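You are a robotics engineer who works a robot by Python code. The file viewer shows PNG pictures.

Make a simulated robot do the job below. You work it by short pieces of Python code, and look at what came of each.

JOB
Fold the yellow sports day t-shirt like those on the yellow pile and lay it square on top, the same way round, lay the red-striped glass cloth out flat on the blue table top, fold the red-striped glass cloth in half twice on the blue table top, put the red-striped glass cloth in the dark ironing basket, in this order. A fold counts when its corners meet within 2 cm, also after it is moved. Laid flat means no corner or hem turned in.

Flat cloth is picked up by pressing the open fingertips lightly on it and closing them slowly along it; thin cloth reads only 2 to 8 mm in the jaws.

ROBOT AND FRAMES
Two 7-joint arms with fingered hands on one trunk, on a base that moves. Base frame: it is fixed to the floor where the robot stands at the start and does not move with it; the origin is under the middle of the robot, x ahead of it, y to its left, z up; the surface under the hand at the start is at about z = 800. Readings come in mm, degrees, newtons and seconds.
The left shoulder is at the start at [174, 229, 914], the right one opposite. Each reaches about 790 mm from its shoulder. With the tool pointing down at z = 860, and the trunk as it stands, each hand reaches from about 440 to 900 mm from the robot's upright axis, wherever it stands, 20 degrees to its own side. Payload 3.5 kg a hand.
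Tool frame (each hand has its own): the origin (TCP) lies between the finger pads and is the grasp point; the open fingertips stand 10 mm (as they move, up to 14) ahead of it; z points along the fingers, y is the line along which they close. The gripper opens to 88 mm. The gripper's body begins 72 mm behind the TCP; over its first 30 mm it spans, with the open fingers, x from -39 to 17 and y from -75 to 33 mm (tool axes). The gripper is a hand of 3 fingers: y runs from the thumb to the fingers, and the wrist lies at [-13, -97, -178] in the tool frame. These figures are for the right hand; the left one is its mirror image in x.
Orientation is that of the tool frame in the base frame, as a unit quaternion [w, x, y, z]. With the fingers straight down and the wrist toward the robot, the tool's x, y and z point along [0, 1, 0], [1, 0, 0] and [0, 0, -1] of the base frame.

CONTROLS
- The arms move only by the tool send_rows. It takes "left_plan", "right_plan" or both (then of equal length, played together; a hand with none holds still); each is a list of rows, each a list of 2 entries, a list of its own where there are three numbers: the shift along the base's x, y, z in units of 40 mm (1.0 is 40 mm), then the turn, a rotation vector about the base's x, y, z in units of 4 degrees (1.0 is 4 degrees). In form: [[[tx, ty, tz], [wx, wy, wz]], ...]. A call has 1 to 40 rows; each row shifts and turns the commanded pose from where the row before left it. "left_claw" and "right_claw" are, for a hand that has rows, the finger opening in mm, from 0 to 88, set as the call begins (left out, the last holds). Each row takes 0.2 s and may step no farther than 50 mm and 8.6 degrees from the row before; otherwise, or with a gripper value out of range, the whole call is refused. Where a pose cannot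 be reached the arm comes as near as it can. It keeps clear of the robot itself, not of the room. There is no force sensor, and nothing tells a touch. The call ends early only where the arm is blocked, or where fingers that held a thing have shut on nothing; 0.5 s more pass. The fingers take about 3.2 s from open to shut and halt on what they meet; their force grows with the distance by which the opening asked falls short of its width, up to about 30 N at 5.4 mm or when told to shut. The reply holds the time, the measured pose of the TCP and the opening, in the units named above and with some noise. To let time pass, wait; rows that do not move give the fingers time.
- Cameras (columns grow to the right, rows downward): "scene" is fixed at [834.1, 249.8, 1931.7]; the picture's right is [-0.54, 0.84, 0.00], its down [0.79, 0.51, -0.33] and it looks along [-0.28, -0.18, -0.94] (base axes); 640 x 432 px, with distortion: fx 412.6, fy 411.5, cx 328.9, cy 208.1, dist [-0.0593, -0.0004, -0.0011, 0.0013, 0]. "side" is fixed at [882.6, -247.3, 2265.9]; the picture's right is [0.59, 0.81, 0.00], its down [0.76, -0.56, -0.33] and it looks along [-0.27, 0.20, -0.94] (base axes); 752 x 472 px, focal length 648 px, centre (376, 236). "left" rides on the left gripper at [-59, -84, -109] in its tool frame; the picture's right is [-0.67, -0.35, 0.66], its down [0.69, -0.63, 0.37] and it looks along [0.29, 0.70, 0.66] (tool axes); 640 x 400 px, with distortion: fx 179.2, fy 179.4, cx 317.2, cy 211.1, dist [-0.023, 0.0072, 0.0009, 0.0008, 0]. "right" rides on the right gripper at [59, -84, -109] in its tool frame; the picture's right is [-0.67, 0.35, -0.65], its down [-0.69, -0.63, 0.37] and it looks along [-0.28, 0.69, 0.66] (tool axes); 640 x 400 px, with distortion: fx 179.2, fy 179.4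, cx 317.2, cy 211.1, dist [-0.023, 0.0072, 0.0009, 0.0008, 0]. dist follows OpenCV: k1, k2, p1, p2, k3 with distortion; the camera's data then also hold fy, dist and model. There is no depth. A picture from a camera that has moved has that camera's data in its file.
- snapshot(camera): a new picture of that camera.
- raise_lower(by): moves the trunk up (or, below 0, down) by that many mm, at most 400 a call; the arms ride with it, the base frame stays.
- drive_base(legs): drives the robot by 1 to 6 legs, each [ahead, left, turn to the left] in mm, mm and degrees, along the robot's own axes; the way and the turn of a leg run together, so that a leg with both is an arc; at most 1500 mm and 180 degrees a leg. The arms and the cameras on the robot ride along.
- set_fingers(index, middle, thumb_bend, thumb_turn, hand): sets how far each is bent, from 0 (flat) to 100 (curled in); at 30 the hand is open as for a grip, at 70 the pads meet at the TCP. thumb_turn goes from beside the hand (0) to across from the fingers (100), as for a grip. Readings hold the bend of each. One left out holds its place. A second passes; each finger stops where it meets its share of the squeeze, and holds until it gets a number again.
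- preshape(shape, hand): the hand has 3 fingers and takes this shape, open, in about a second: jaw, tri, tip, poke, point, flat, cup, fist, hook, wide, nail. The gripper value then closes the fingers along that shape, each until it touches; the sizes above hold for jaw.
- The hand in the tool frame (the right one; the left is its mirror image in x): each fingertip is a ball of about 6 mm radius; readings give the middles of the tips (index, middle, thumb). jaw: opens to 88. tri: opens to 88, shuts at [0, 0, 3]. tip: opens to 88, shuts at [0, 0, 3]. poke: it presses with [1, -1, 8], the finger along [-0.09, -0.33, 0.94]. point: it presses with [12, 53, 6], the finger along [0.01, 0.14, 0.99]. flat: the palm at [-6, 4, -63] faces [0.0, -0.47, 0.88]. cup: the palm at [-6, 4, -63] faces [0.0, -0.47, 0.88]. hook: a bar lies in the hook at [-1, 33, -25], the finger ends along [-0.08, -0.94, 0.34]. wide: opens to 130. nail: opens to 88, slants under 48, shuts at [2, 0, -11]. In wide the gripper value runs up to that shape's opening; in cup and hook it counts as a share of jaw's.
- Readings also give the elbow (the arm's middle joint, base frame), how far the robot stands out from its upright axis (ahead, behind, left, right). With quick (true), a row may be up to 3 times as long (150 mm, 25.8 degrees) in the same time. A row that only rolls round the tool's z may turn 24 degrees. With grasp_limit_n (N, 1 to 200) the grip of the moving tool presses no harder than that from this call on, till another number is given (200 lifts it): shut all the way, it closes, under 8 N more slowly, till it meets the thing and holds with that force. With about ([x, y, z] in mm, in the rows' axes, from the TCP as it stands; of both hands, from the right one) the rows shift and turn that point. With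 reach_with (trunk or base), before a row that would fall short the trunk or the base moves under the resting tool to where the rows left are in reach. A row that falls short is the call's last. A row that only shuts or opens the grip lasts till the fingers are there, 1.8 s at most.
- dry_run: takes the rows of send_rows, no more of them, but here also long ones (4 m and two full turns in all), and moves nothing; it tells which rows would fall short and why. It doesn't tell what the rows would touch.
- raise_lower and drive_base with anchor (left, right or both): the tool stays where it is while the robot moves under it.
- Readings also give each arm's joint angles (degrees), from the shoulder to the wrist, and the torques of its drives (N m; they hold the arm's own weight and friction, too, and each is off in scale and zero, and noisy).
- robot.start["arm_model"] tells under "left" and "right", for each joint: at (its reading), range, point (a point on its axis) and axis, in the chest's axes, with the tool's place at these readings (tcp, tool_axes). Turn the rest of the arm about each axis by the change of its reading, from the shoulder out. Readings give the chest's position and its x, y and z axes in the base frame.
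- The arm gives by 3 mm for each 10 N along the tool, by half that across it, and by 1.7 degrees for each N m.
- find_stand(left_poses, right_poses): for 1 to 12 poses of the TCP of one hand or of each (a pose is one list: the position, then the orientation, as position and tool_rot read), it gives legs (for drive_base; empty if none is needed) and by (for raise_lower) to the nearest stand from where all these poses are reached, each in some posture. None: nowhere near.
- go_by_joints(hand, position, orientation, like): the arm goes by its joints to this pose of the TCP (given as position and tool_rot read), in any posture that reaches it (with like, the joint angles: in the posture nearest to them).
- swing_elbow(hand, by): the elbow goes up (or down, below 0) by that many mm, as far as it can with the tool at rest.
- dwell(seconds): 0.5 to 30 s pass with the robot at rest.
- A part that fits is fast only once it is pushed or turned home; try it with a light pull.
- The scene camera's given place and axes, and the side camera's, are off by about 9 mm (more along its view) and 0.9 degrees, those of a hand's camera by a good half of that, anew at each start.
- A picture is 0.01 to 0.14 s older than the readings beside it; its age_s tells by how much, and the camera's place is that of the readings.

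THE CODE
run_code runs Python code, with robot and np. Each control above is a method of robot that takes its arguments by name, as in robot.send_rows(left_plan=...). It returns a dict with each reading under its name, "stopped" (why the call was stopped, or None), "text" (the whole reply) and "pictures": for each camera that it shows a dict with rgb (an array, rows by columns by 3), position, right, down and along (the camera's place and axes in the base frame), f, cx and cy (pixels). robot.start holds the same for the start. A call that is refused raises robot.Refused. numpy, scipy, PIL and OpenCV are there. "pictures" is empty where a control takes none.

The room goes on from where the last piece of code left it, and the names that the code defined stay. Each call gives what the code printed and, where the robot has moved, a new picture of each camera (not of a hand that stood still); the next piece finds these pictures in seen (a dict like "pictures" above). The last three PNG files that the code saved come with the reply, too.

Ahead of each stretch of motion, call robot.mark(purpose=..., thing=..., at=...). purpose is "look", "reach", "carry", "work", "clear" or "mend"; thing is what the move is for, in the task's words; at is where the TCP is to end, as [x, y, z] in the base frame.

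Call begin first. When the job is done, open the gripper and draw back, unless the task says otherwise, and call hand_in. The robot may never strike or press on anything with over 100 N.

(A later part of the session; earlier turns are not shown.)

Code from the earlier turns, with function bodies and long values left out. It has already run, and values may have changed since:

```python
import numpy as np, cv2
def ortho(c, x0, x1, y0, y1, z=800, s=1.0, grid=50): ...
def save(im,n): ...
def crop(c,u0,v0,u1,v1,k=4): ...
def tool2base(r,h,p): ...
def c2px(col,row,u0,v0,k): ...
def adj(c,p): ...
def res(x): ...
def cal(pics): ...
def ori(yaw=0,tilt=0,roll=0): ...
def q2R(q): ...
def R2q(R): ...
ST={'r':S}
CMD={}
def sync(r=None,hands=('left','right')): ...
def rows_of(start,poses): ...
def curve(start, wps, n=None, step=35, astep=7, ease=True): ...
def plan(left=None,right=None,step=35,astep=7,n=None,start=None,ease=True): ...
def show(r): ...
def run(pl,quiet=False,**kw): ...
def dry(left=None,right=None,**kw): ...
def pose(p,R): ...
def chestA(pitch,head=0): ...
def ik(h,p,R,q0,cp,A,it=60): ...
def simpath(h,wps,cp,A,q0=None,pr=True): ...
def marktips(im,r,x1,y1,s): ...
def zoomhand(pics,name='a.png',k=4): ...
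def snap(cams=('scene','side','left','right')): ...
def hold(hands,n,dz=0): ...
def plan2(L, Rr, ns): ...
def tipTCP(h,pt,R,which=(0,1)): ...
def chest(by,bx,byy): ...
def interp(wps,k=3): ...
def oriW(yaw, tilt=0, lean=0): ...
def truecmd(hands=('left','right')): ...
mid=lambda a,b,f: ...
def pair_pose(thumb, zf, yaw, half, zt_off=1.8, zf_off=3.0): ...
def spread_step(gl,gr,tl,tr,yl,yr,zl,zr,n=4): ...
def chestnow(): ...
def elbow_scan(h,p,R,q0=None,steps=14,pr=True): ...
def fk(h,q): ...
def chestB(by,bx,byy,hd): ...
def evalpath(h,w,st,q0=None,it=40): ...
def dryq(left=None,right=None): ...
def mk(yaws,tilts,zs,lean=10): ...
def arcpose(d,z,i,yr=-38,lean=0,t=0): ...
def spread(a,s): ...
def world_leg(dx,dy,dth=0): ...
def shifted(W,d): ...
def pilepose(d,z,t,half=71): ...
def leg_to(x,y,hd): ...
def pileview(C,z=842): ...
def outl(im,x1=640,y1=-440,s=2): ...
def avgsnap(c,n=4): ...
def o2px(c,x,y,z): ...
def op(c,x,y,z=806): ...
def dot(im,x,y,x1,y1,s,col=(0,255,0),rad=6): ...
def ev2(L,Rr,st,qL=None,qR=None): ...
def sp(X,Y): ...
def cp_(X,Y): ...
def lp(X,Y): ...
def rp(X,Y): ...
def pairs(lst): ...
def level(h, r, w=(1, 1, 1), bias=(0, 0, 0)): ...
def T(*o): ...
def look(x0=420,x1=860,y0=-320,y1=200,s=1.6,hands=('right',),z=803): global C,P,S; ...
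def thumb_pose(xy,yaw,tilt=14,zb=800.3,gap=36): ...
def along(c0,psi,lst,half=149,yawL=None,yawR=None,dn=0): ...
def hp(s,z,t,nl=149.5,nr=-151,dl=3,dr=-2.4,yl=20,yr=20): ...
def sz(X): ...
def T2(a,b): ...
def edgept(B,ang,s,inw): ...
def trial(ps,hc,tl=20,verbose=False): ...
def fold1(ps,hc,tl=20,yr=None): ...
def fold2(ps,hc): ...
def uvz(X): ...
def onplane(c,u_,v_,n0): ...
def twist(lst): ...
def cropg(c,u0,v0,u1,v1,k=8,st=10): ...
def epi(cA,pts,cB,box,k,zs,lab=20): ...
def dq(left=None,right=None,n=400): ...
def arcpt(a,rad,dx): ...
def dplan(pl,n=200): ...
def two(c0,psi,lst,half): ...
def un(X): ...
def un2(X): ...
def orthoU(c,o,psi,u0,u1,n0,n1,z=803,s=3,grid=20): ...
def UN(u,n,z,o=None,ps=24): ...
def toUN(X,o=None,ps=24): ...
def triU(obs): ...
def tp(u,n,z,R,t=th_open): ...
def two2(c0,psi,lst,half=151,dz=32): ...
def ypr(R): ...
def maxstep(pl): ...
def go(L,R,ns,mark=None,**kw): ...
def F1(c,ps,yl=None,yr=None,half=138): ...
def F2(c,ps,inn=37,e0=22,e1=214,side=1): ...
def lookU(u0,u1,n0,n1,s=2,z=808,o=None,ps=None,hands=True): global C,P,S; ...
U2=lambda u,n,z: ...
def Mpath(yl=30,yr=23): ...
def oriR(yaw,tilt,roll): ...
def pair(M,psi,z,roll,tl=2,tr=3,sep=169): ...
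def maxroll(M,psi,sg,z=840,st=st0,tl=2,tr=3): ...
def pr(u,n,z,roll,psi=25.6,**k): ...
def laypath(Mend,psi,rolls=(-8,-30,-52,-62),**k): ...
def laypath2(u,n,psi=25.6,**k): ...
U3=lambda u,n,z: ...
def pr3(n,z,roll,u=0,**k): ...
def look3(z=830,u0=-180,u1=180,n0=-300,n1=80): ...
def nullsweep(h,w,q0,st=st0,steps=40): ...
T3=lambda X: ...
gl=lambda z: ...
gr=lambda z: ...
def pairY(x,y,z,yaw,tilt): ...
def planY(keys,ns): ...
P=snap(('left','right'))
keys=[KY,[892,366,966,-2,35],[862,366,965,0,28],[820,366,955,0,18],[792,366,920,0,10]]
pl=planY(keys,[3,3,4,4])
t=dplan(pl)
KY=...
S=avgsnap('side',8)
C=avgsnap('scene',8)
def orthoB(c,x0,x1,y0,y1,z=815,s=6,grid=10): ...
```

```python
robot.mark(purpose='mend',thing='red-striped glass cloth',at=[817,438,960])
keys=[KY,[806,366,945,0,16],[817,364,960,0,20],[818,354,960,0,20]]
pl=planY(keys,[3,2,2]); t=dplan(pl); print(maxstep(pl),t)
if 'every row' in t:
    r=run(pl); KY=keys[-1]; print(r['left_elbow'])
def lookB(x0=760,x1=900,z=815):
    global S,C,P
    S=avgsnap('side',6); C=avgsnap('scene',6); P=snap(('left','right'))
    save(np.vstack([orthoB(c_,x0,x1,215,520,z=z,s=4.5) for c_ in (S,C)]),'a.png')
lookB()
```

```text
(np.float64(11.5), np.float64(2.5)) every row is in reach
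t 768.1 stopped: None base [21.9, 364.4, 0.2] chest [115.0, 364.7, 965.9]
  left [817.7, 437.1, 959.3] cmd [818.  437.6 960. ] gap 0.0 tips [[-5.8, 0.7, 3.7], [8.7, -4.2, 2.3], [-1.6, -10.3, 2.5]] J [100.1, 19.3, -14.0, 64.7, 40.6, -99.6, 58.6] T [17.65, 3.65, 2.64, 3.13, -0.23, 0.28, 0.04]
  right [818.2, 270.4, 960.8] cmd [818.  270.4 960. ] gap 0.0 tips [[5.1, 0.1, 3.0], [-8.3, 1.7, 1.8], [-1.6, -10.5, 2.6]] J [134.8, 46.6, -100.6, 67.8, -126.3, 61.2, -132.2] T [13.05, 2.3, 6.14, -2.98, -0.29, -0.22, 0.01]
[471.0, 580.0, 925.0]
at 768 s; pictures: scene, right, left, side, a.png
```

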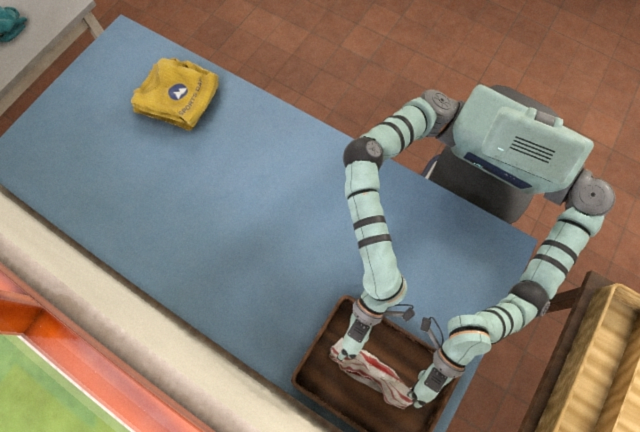

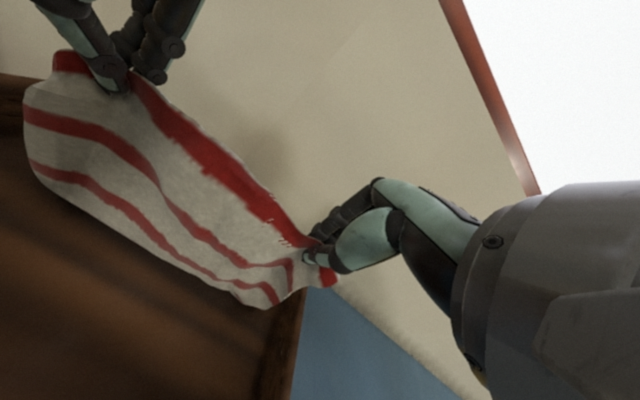

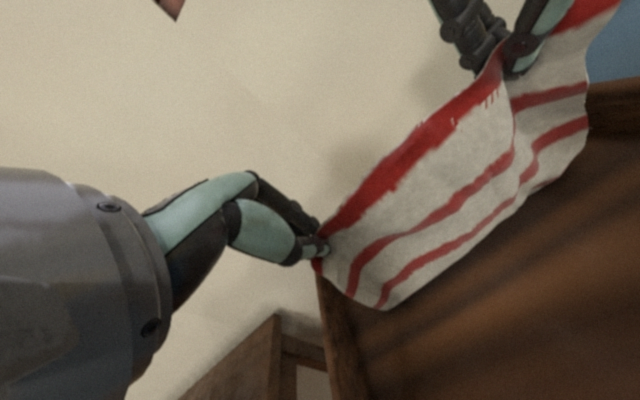

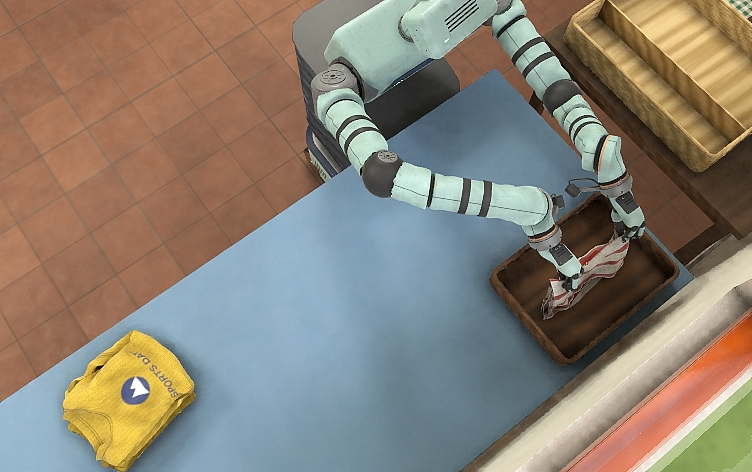

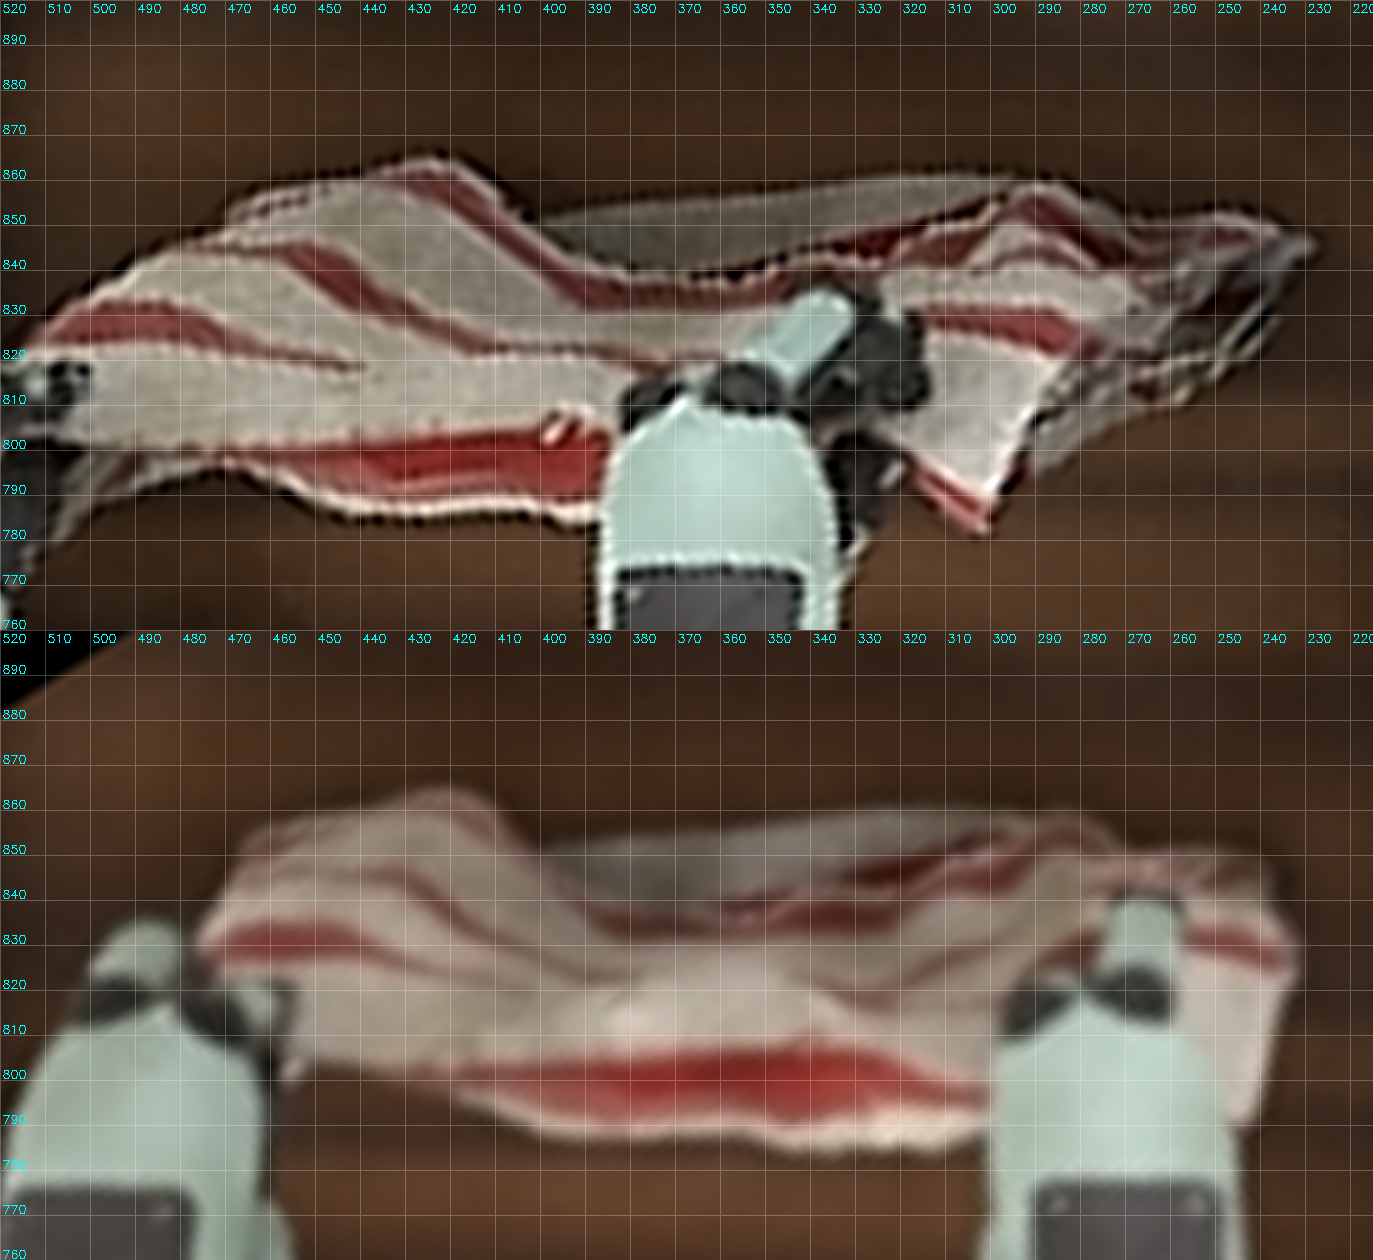

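```python
robot.mark(purpose='carry',thing='red-striped glass cloth',at=[738,438,840])
keys=[KY,[813,354,942,-1,16],[800,354,918,-2,10]]
pl=planY(keys,[3,3]); t=dplan(pl); print(maxstep(pl),t)
if 'every row' in t:
    r=run(pl); KY=keys[-1]; print(r['left_elbow'])
lookB()
```

```text
(np.float64(10.5), np.float64(2.3)) every row is in reach
t 769.9 stopped: None base [21.9, 364.4, 0.2] chest [115.2, 364.8, 965.9]
  left [802.6, 437.8, 916.9] cmd [802.9 437.6 918. ] gap 0.0 tips [[-5.8, 0.7, 3.7], [8.7, -4.2, 2.3], [-1.6, -10.3, 2.5]] J [98.4, 17.5, -11.1, 62.7, 46.7, -106.9, 58.1] T [17.95, 3.75, 2.47, 3.51, -0.09, 0.14, 0.06]
  right [796.9, 270.9, 918.4] cmd [797.1 270.4 918. ] gap 0.0 tips [[5.1, 0.1, 3.0], [-8.3, 1.7, 1.8], [-1.6, -10.5, 2.6]] J [133.2, 45.5, -101.1, 67.7, -119.8, 66.7, -136.7] T [13.39, 2.4, 6.12, -2.74, -0.24, -0.19, -0.05]
[469.0, 574.0, 914.0]
at 770 s; pictures: scene, right, left, side, a.png
```

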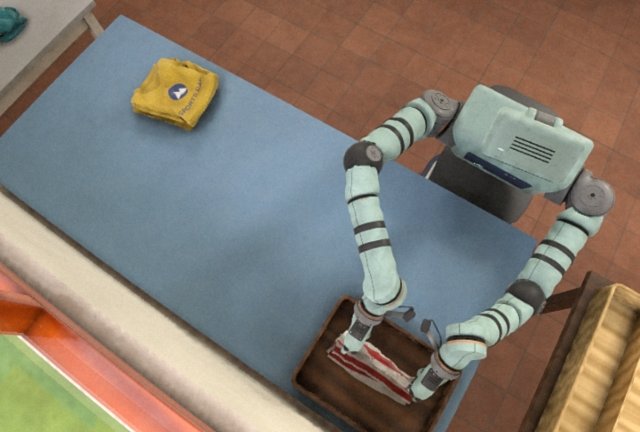

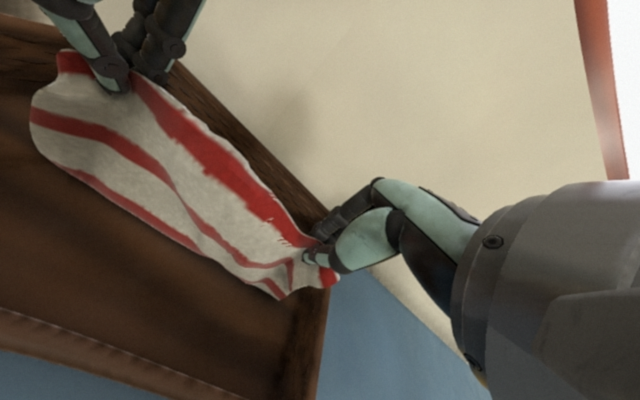

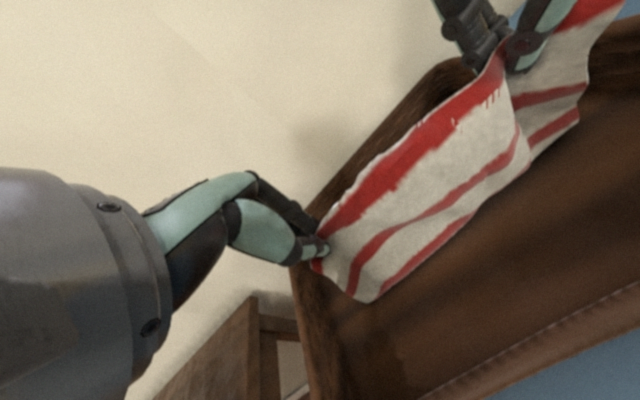

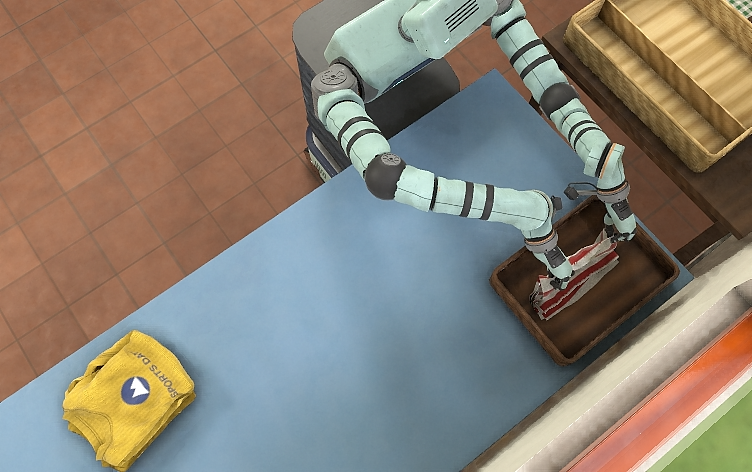

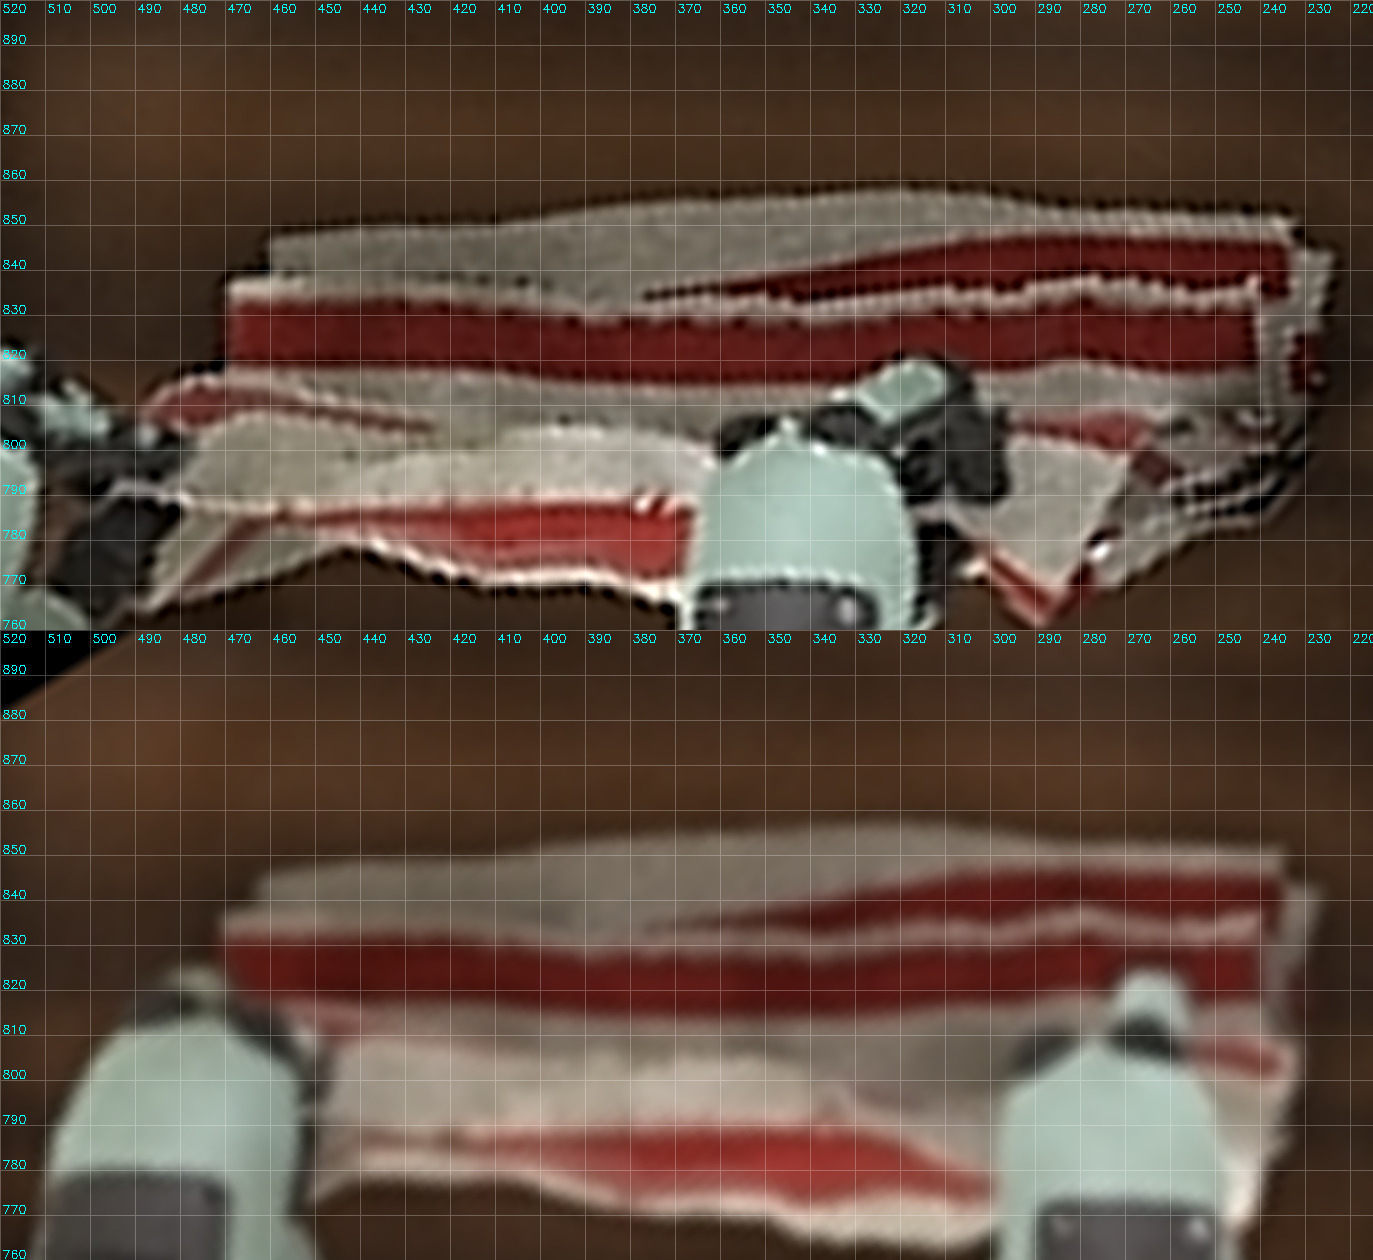

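```python
keys=[KY,[768,354,882,-1,4],[738,354,848,0,0]]
pl=planY(keys,[4,4]); t=dplan(pl); print(maxstep(pl),t)
if 'every row' in t:
    r=run(pl); KY=keys[-1]; print(r['left_elbow'])
lookB(690,890)
save(np.hstack([crop(P[h],120,40,520,380,2) for h in ('left','right')]),'c.png')
```

```text
(np.float64(12.6), np.float64(1.7)) every row is in reach
time: 772.9
left_position: [748.6, 438.6, 876.7]
left_tool_rot: [0.009, 0.712, 0.702, 0.01]
left_finger_gap: 0.0
left_shape: jaw
left_bend: [71.0, 73.0, 67.0, 100.0]
left_fingertips: [[-5.7, -0.4, 3.2], [8.7, -4.2, 2.3], [-1.6, -10.3, 2.5]]
left_joint angles: [90.7, 13.8, -7.4, 74.9, 54.2, -126.9, 69.6]
left_joint torques: [17.04, 3.47, 1.97, 3.38, -0.18, 0.15, 0.02]
left_elbow: [457.0, 570.0, 869.0]
right_position: [746.2, 270.4, 861.5]
right_tool_rot: [0.006, 0.71, 0.705, 0.002]
right_finger_gap: 0.0
right_shape: jaw
right_bend: [71.0, 72.0, 67.0, 100.0]
right_fingertips: [[5.1, 0.1, 3.0], [-8.3, 1.7, 1.8], [-1.6, -10.5, 2.6]]
right_joint angles: [130.8, 49.4, -101.8, 79.0, -117.7, 68.9, -134.4]
right_joint torques: [12.22, 2.23, 6.66, -2.57, -0.18, -0.23, -0.04]
right_elbow: [443.0, 55.0, 1084.0]
left joints allow a turn about the tool's z of: [80.0, -70.0]
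right joints allow a turn about the tool's z of: [50.0, -20.0]
trunk travel left (down, up): [-65.0, 389.0]
robot x, y, heading: [21.8, 364.3, 0.2]
stands out: [760.0, 260.0, 300.0, 390.0]
chest position: [114.3, 364.6, 966.3]
chest axes: [[0.9202, 0.0022, -0.3914], [-0.0023, 1.0, 0.0003], [0.3914, 0.0006, 0.9202]]
stopped in row 8 (left hand): the arm was blocked; the commanded pose is now the measured one
t 772.9 stopped: stopped in row 8 (left hand): the arm was blocked; the commanded pose is now the measured one base [21.8, 364.3, 0.2] chest [114.3, 364.6, 966.3]
  left [748.6, 438.6, 876.7] cmd [748.6 438.6 876.7] gap 0.0 tips [[-5.7, -0.4, 3.2], [8.7, -4.2, 2.3], [-1.6, -10.3, 2.5]] J [90.7, 13.8, -7.4, 74.9, 54.2, -126.9, 69.6] T [17.04, 3.47, 1.97, 3.38, -0.18, 0.15, 0.02]
  right [746.2, 270.4, 861.5] cmd [746.2 270.4 861.5] gap 0.0 tips [[5.1, 0.1, 3.0], [-8.3, 1.7, 1.8], [-1.6, -10.5, 2.6]] J [130.8, 49.4, -101.8, 79.0, -117.7, 68.9, -134.4] T [12.22, 2.23, 6.66, -2.57, -0.18, -0.23, -0.04]
[457.0, 570.0, 869.0]
at 773 s; pictures: scene, right, left, side, a.png, c.png
```

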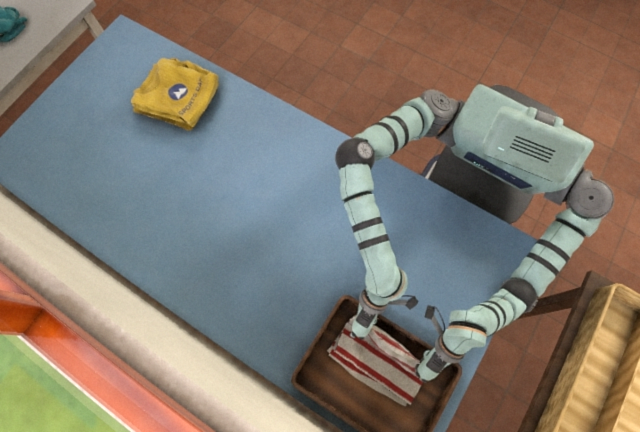

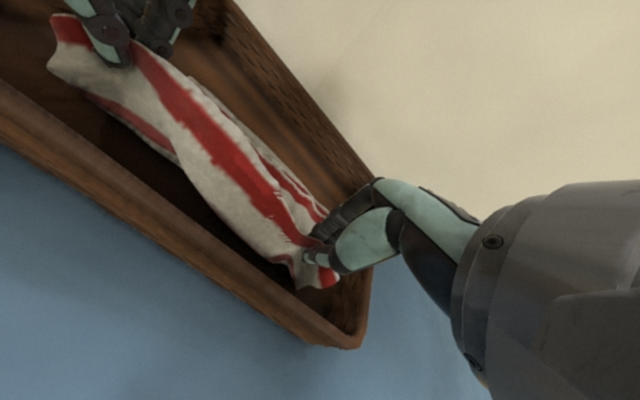

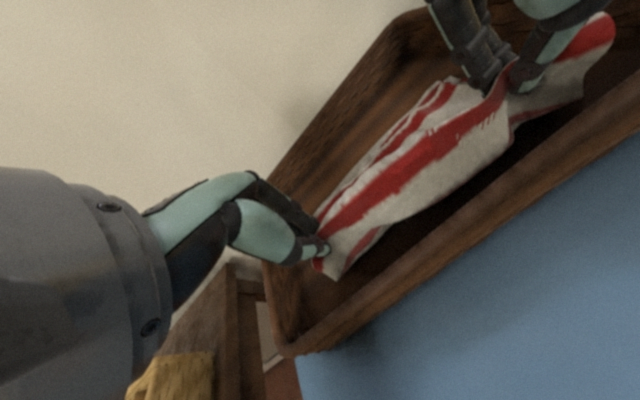

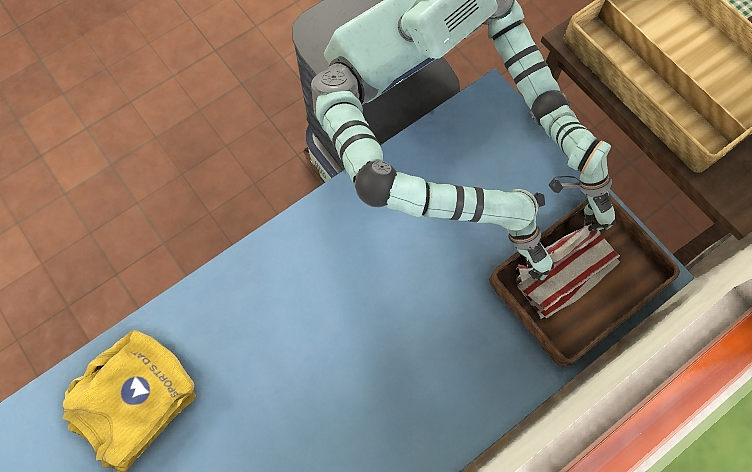

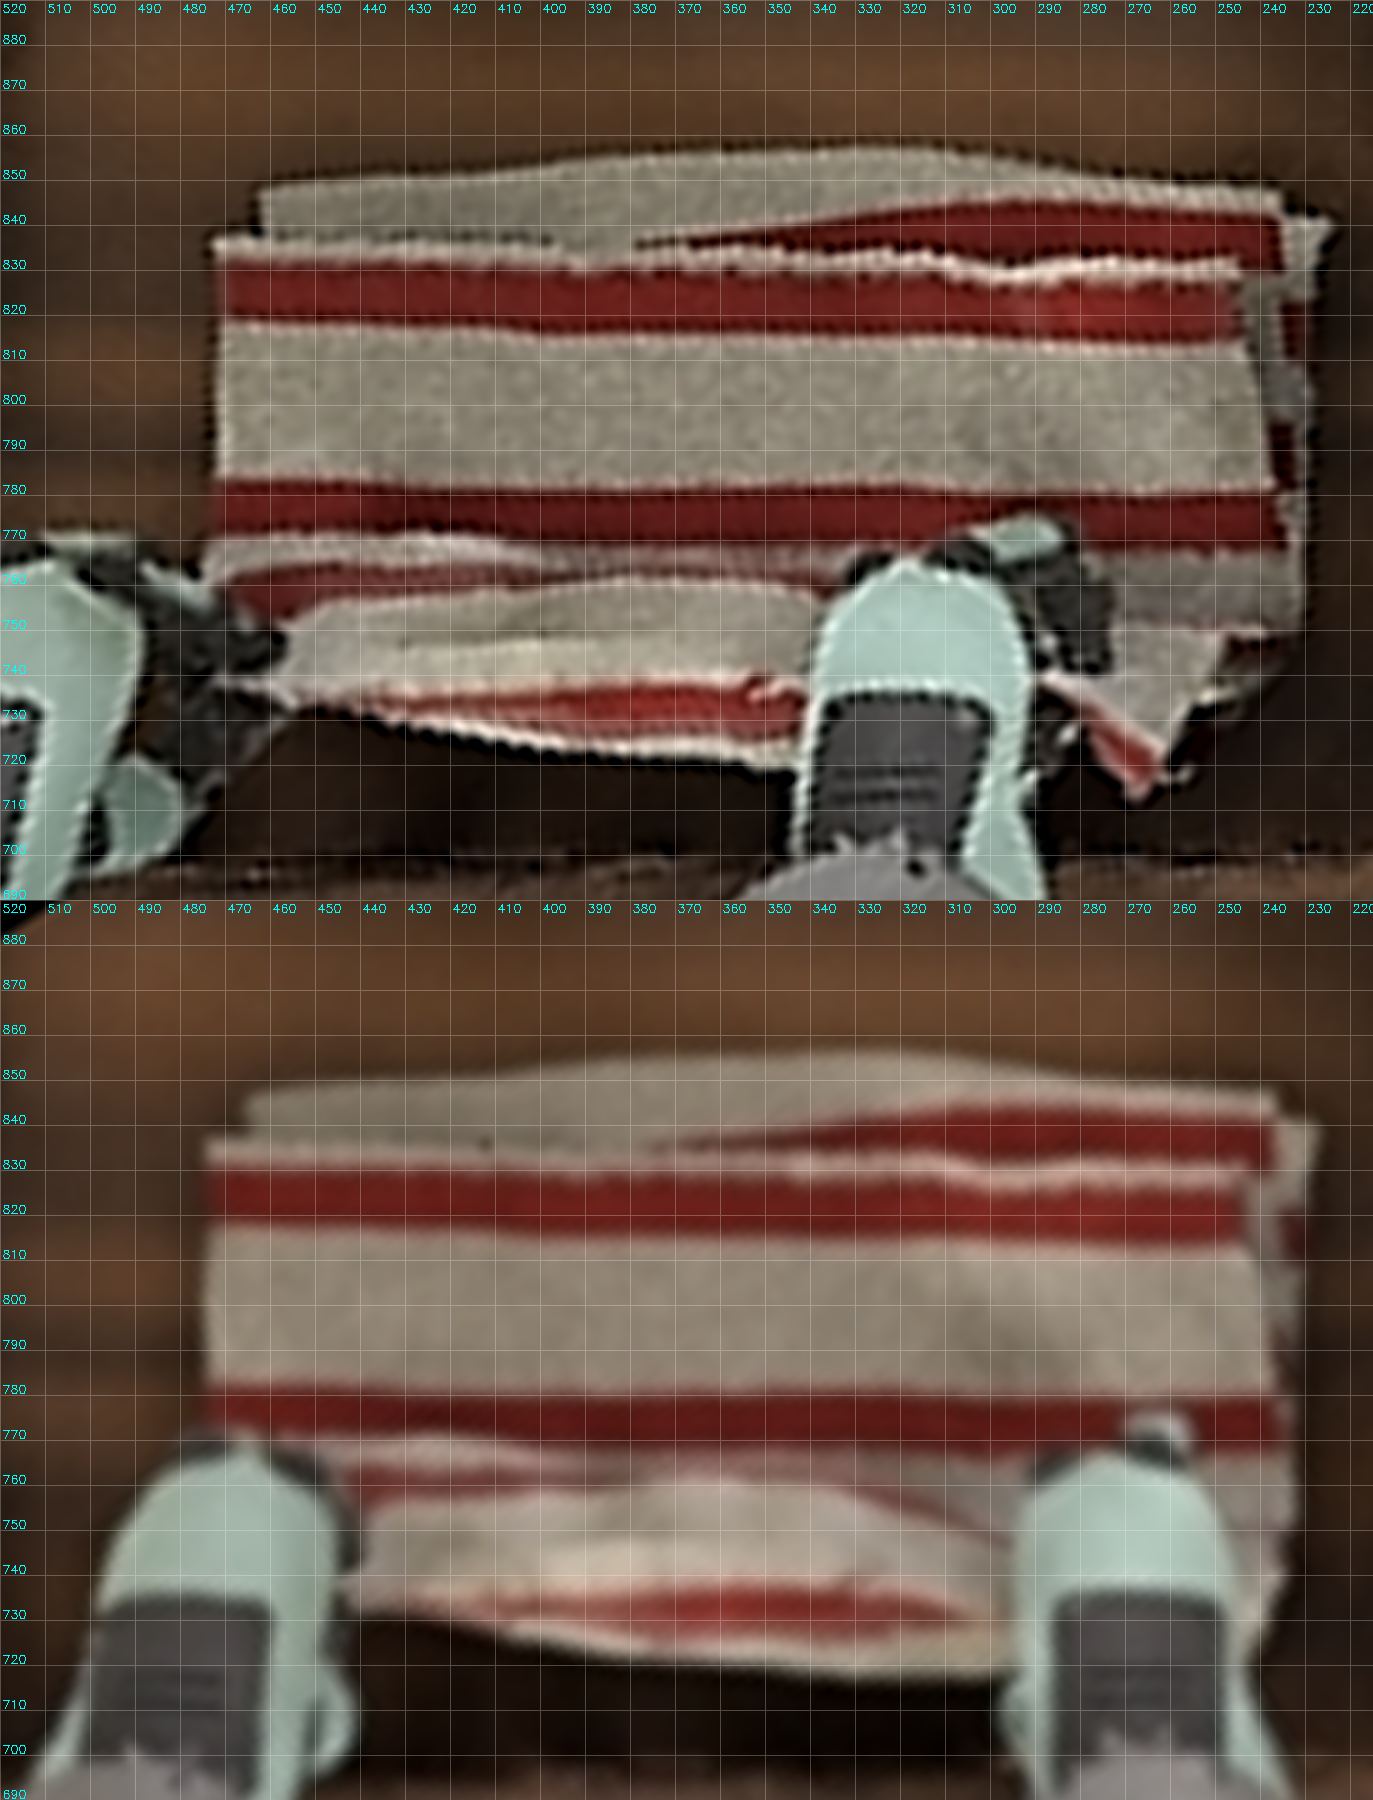

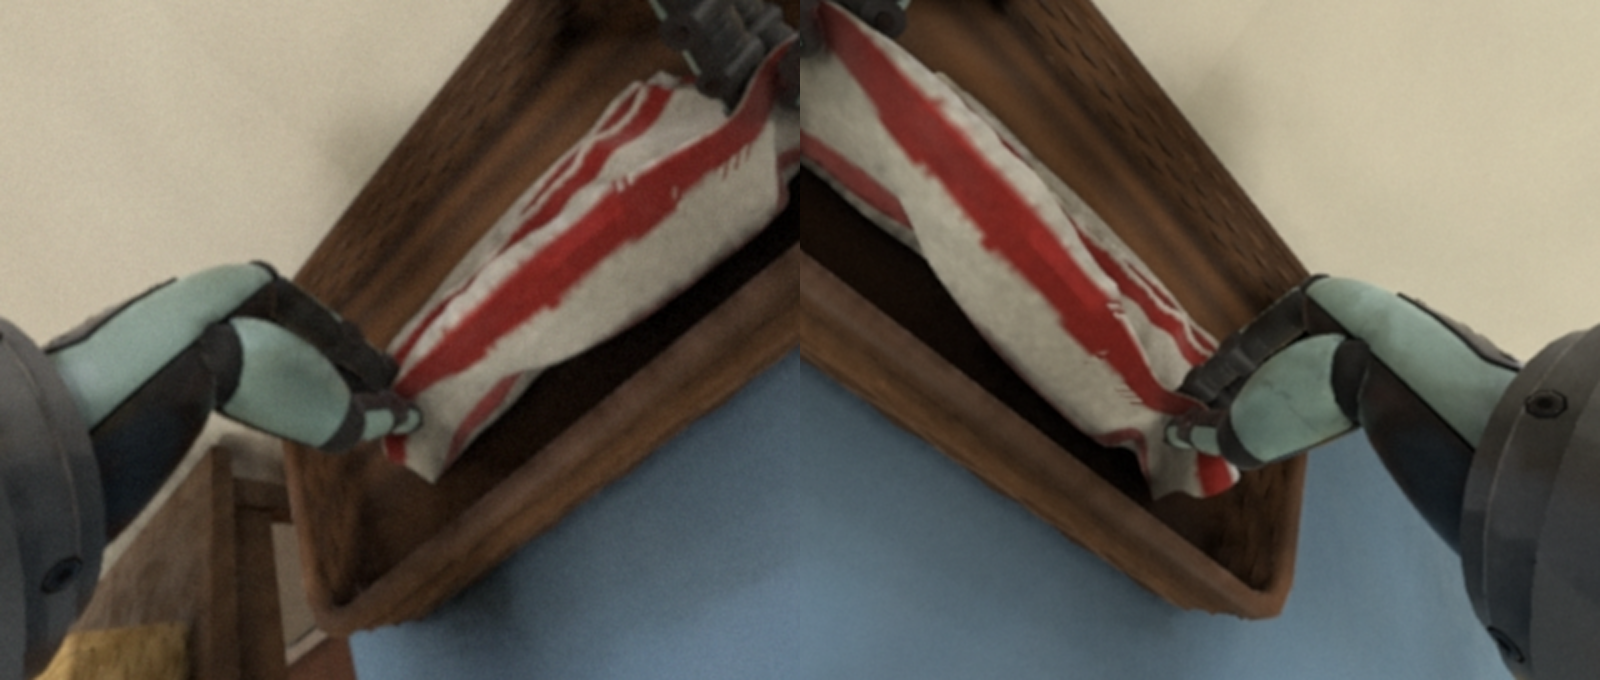

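```python
robot.mark(purpose='mend',thing='red-striped glass cloth',at=[738,438,848])
r=robot.swing_elbow(hand='left',by=130); ST['r']=r; show(r); print(r['left_elbow'], r['right_elbow'])
sync(r); truecmd()
print(ypr(CMD['left'][1]),ypr(CMD['right'][1]))
```

```text
t 774.5 stopped: None base [21.9, 364.4, 0.2] chest [114.6, 365.0, 966.7]
  left [748.5, 439.3, 876.6] cmd [748.6 438.6 876.7] gap 0.0 tips [[-5.7, -0.4, 3.2], [8.7, -4.2, 2.3], [-1.6, -10.3, 2.5]] J [112.1, 44.4, -66.3, 76.2, 89.2, -93.3, 84.7] T [15.9, 3.7, 5.71, -0.43, -0.25, 0.06, 0.01]
  right [746.7, 270.9, 861.1] cmd [746.2 270.4 861.5] gap 0.0 tips [[5.1, 0.1, 3.0], [-8.3, 1.7, 1.8], [-1.6, -10.5, 2.6]] J [130.7, 49.4, -101.8, 78.9, -117.7, 68.8, -134.4] T [12.27, 2.28, 6.42, -2.57, -0.27, -0.28, 0.06]
[463.0, 673.0, 1005.0] [443.0, 56.0, 1084.0]
left true cmd [749.6 439.1 876.8] mine [748.5 439.3 876.6]
right true cmd [746.9 269.9 860.8] mine [746.7 270.9 861.1]
[-0.6  1.5  0.1] [-0.4  0.6 -0.3]
at 775 s; pictures: scene, side
```

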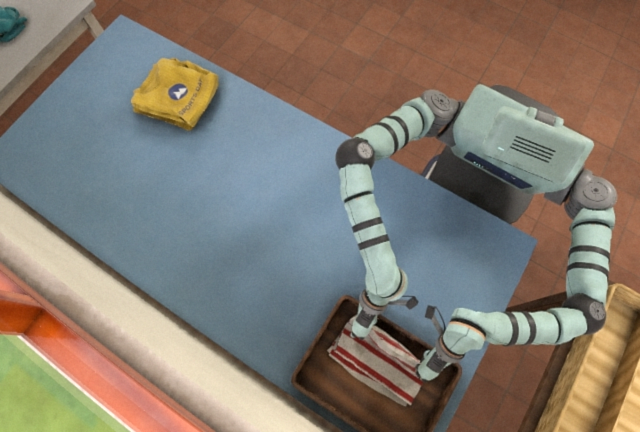

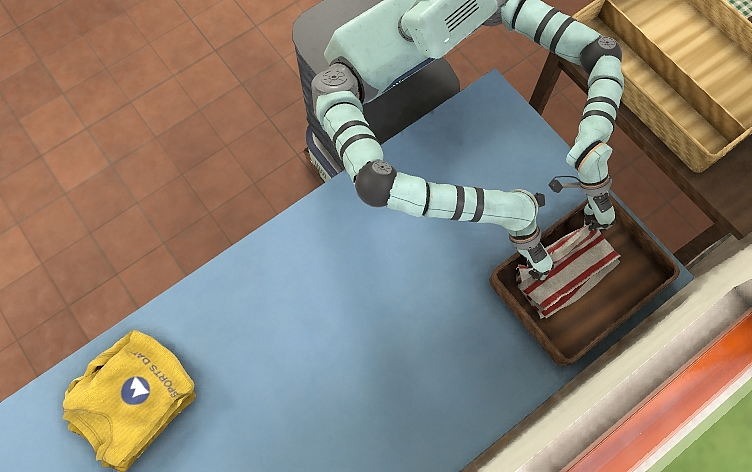

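```python
r=go([((742,438,845),ori(0,0))],[((741,270,845),ori(0,0))],[4],mark=('carry',))
print(r['left_elbow'],r['right_elbow'])
if not r['stopped']:
    robot.mark(purpose='clear',thing='red-striped glass cloth',at=[770,445,915])
    r=run(hold(('left','right'),3),left_claw=24,right_claw=24)
    r=go([((745,438,880),ori(0,0)),((765,445,915),ori(0,3))],[((744,270,880),ori(0,0)),((765,268,915),ori(0,3))],[3,3])
    print(r['left_elbow'],r['right_elbow'])
lookB(690,890)
save(np.hstack([crop(P[h],120,40,520,380,2) for h in ('left','right')]),'c.png')
```

```text
t 776.5 stopped: None base [21.9, 364.4, 0.2] chest [114.5, 364.9, 966.6]
  left [741.3, 437.1, 844.9] cmd [742. 438. 845.] gap 0.0 tips [[-5.7, -0.4, 3.2], [8.7, -4.2, 2.3], [-1.6, -10.3, 2.5]] J [109.2, 44.2, -67.1, 78.5, 87.2, -92.2, 87.1] T [16.49, 4.2, 5.74, 0.11, -0.25, 0.03, 0.05]
  right [740.6, 270.4, 845.1] cmd [741. 270. 845.] gap 0.0 tips [[5.1, 0.1, 3.0], [-8.3, 1.7, 1.8], [-1.6, -10.5, 2.6]] J [129.4, 49.9, -102.0, 81.0, -118.7, 67.7, -132.6] T [12.9, 2.27, 6.78, -2.43, -0.19, -0.13, -0.01]
[463.0, 676.0, 990.0] [444.0, 51.0, 1078.0]
t 777.8 stopped: None base [21.9, 364.4, 0.2] chest [114.5, 364.9, 966.6]
  left [741.3, 437.1, 844.8] cmd [742. 438. 845.] gap 25.5 tips [[-5.0, 18.1, 3.0], [9.0, 18.1, 2.7], [-0.5, -19.3, 1.0]] J [109.2, 44.2, -67.1, 78.5, 87.2, -92.2, 87.1] T [16.32, 4.15, 5.75, -0.03, -0.25, 0.05, 0.03]
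  right [740.6, 270.4, 845.1] cmd [741. 270. 845.] gap 25.5 tips [[4.7, 18.6, 3.1], [-9.1, 18.4, 2.8], [0.2, -18.6, 1.7]] J [129.4, 49.9, -102.0, 81.0, -118.6, 67.8, -132.7] T [12.54, 2.73, 6.79, -2.13, -0.23, -0.21, 0.05]
t 779.5 stopped: None base [21.9, 364.4, 0.2] chest [114.6, 364.9, 966.5]
  left [764.7, 444.4, 916.0] cmd [765. 445. 915.] gap 25.5 tips [[-5.0, 18.1, 3.0], [9.0, 18.1, 2.7], [-0.5, -19.3, 1.0]] J [115.3, 43.1, -64.0, 69.9, 90.4, -94.7, 80.5] T [17.0, 4.57, 5.05, 0.17, -0.3, 0.0, 0.07]
  right [765.1, 268.1, 914.9] cmd [765. 268. 915.] gap 25.5 tips [[4.7, 18.6, 3.1], [-9.1, 18.4, 2.8], [0.2, -18.6, 1.7]] J [134.1, 48.6, -100.4, 72.2, -114.2, 70.7, -142.3] T [13.02, 2.25, 6.76, -2.23, -0.31, -0.28, 0.06]
[463.0, 662.0, 1021.0] [439.0, 63.0, 1100.0]
at 779 s; pictures: scene, right, left, side, a.png, c.png
```

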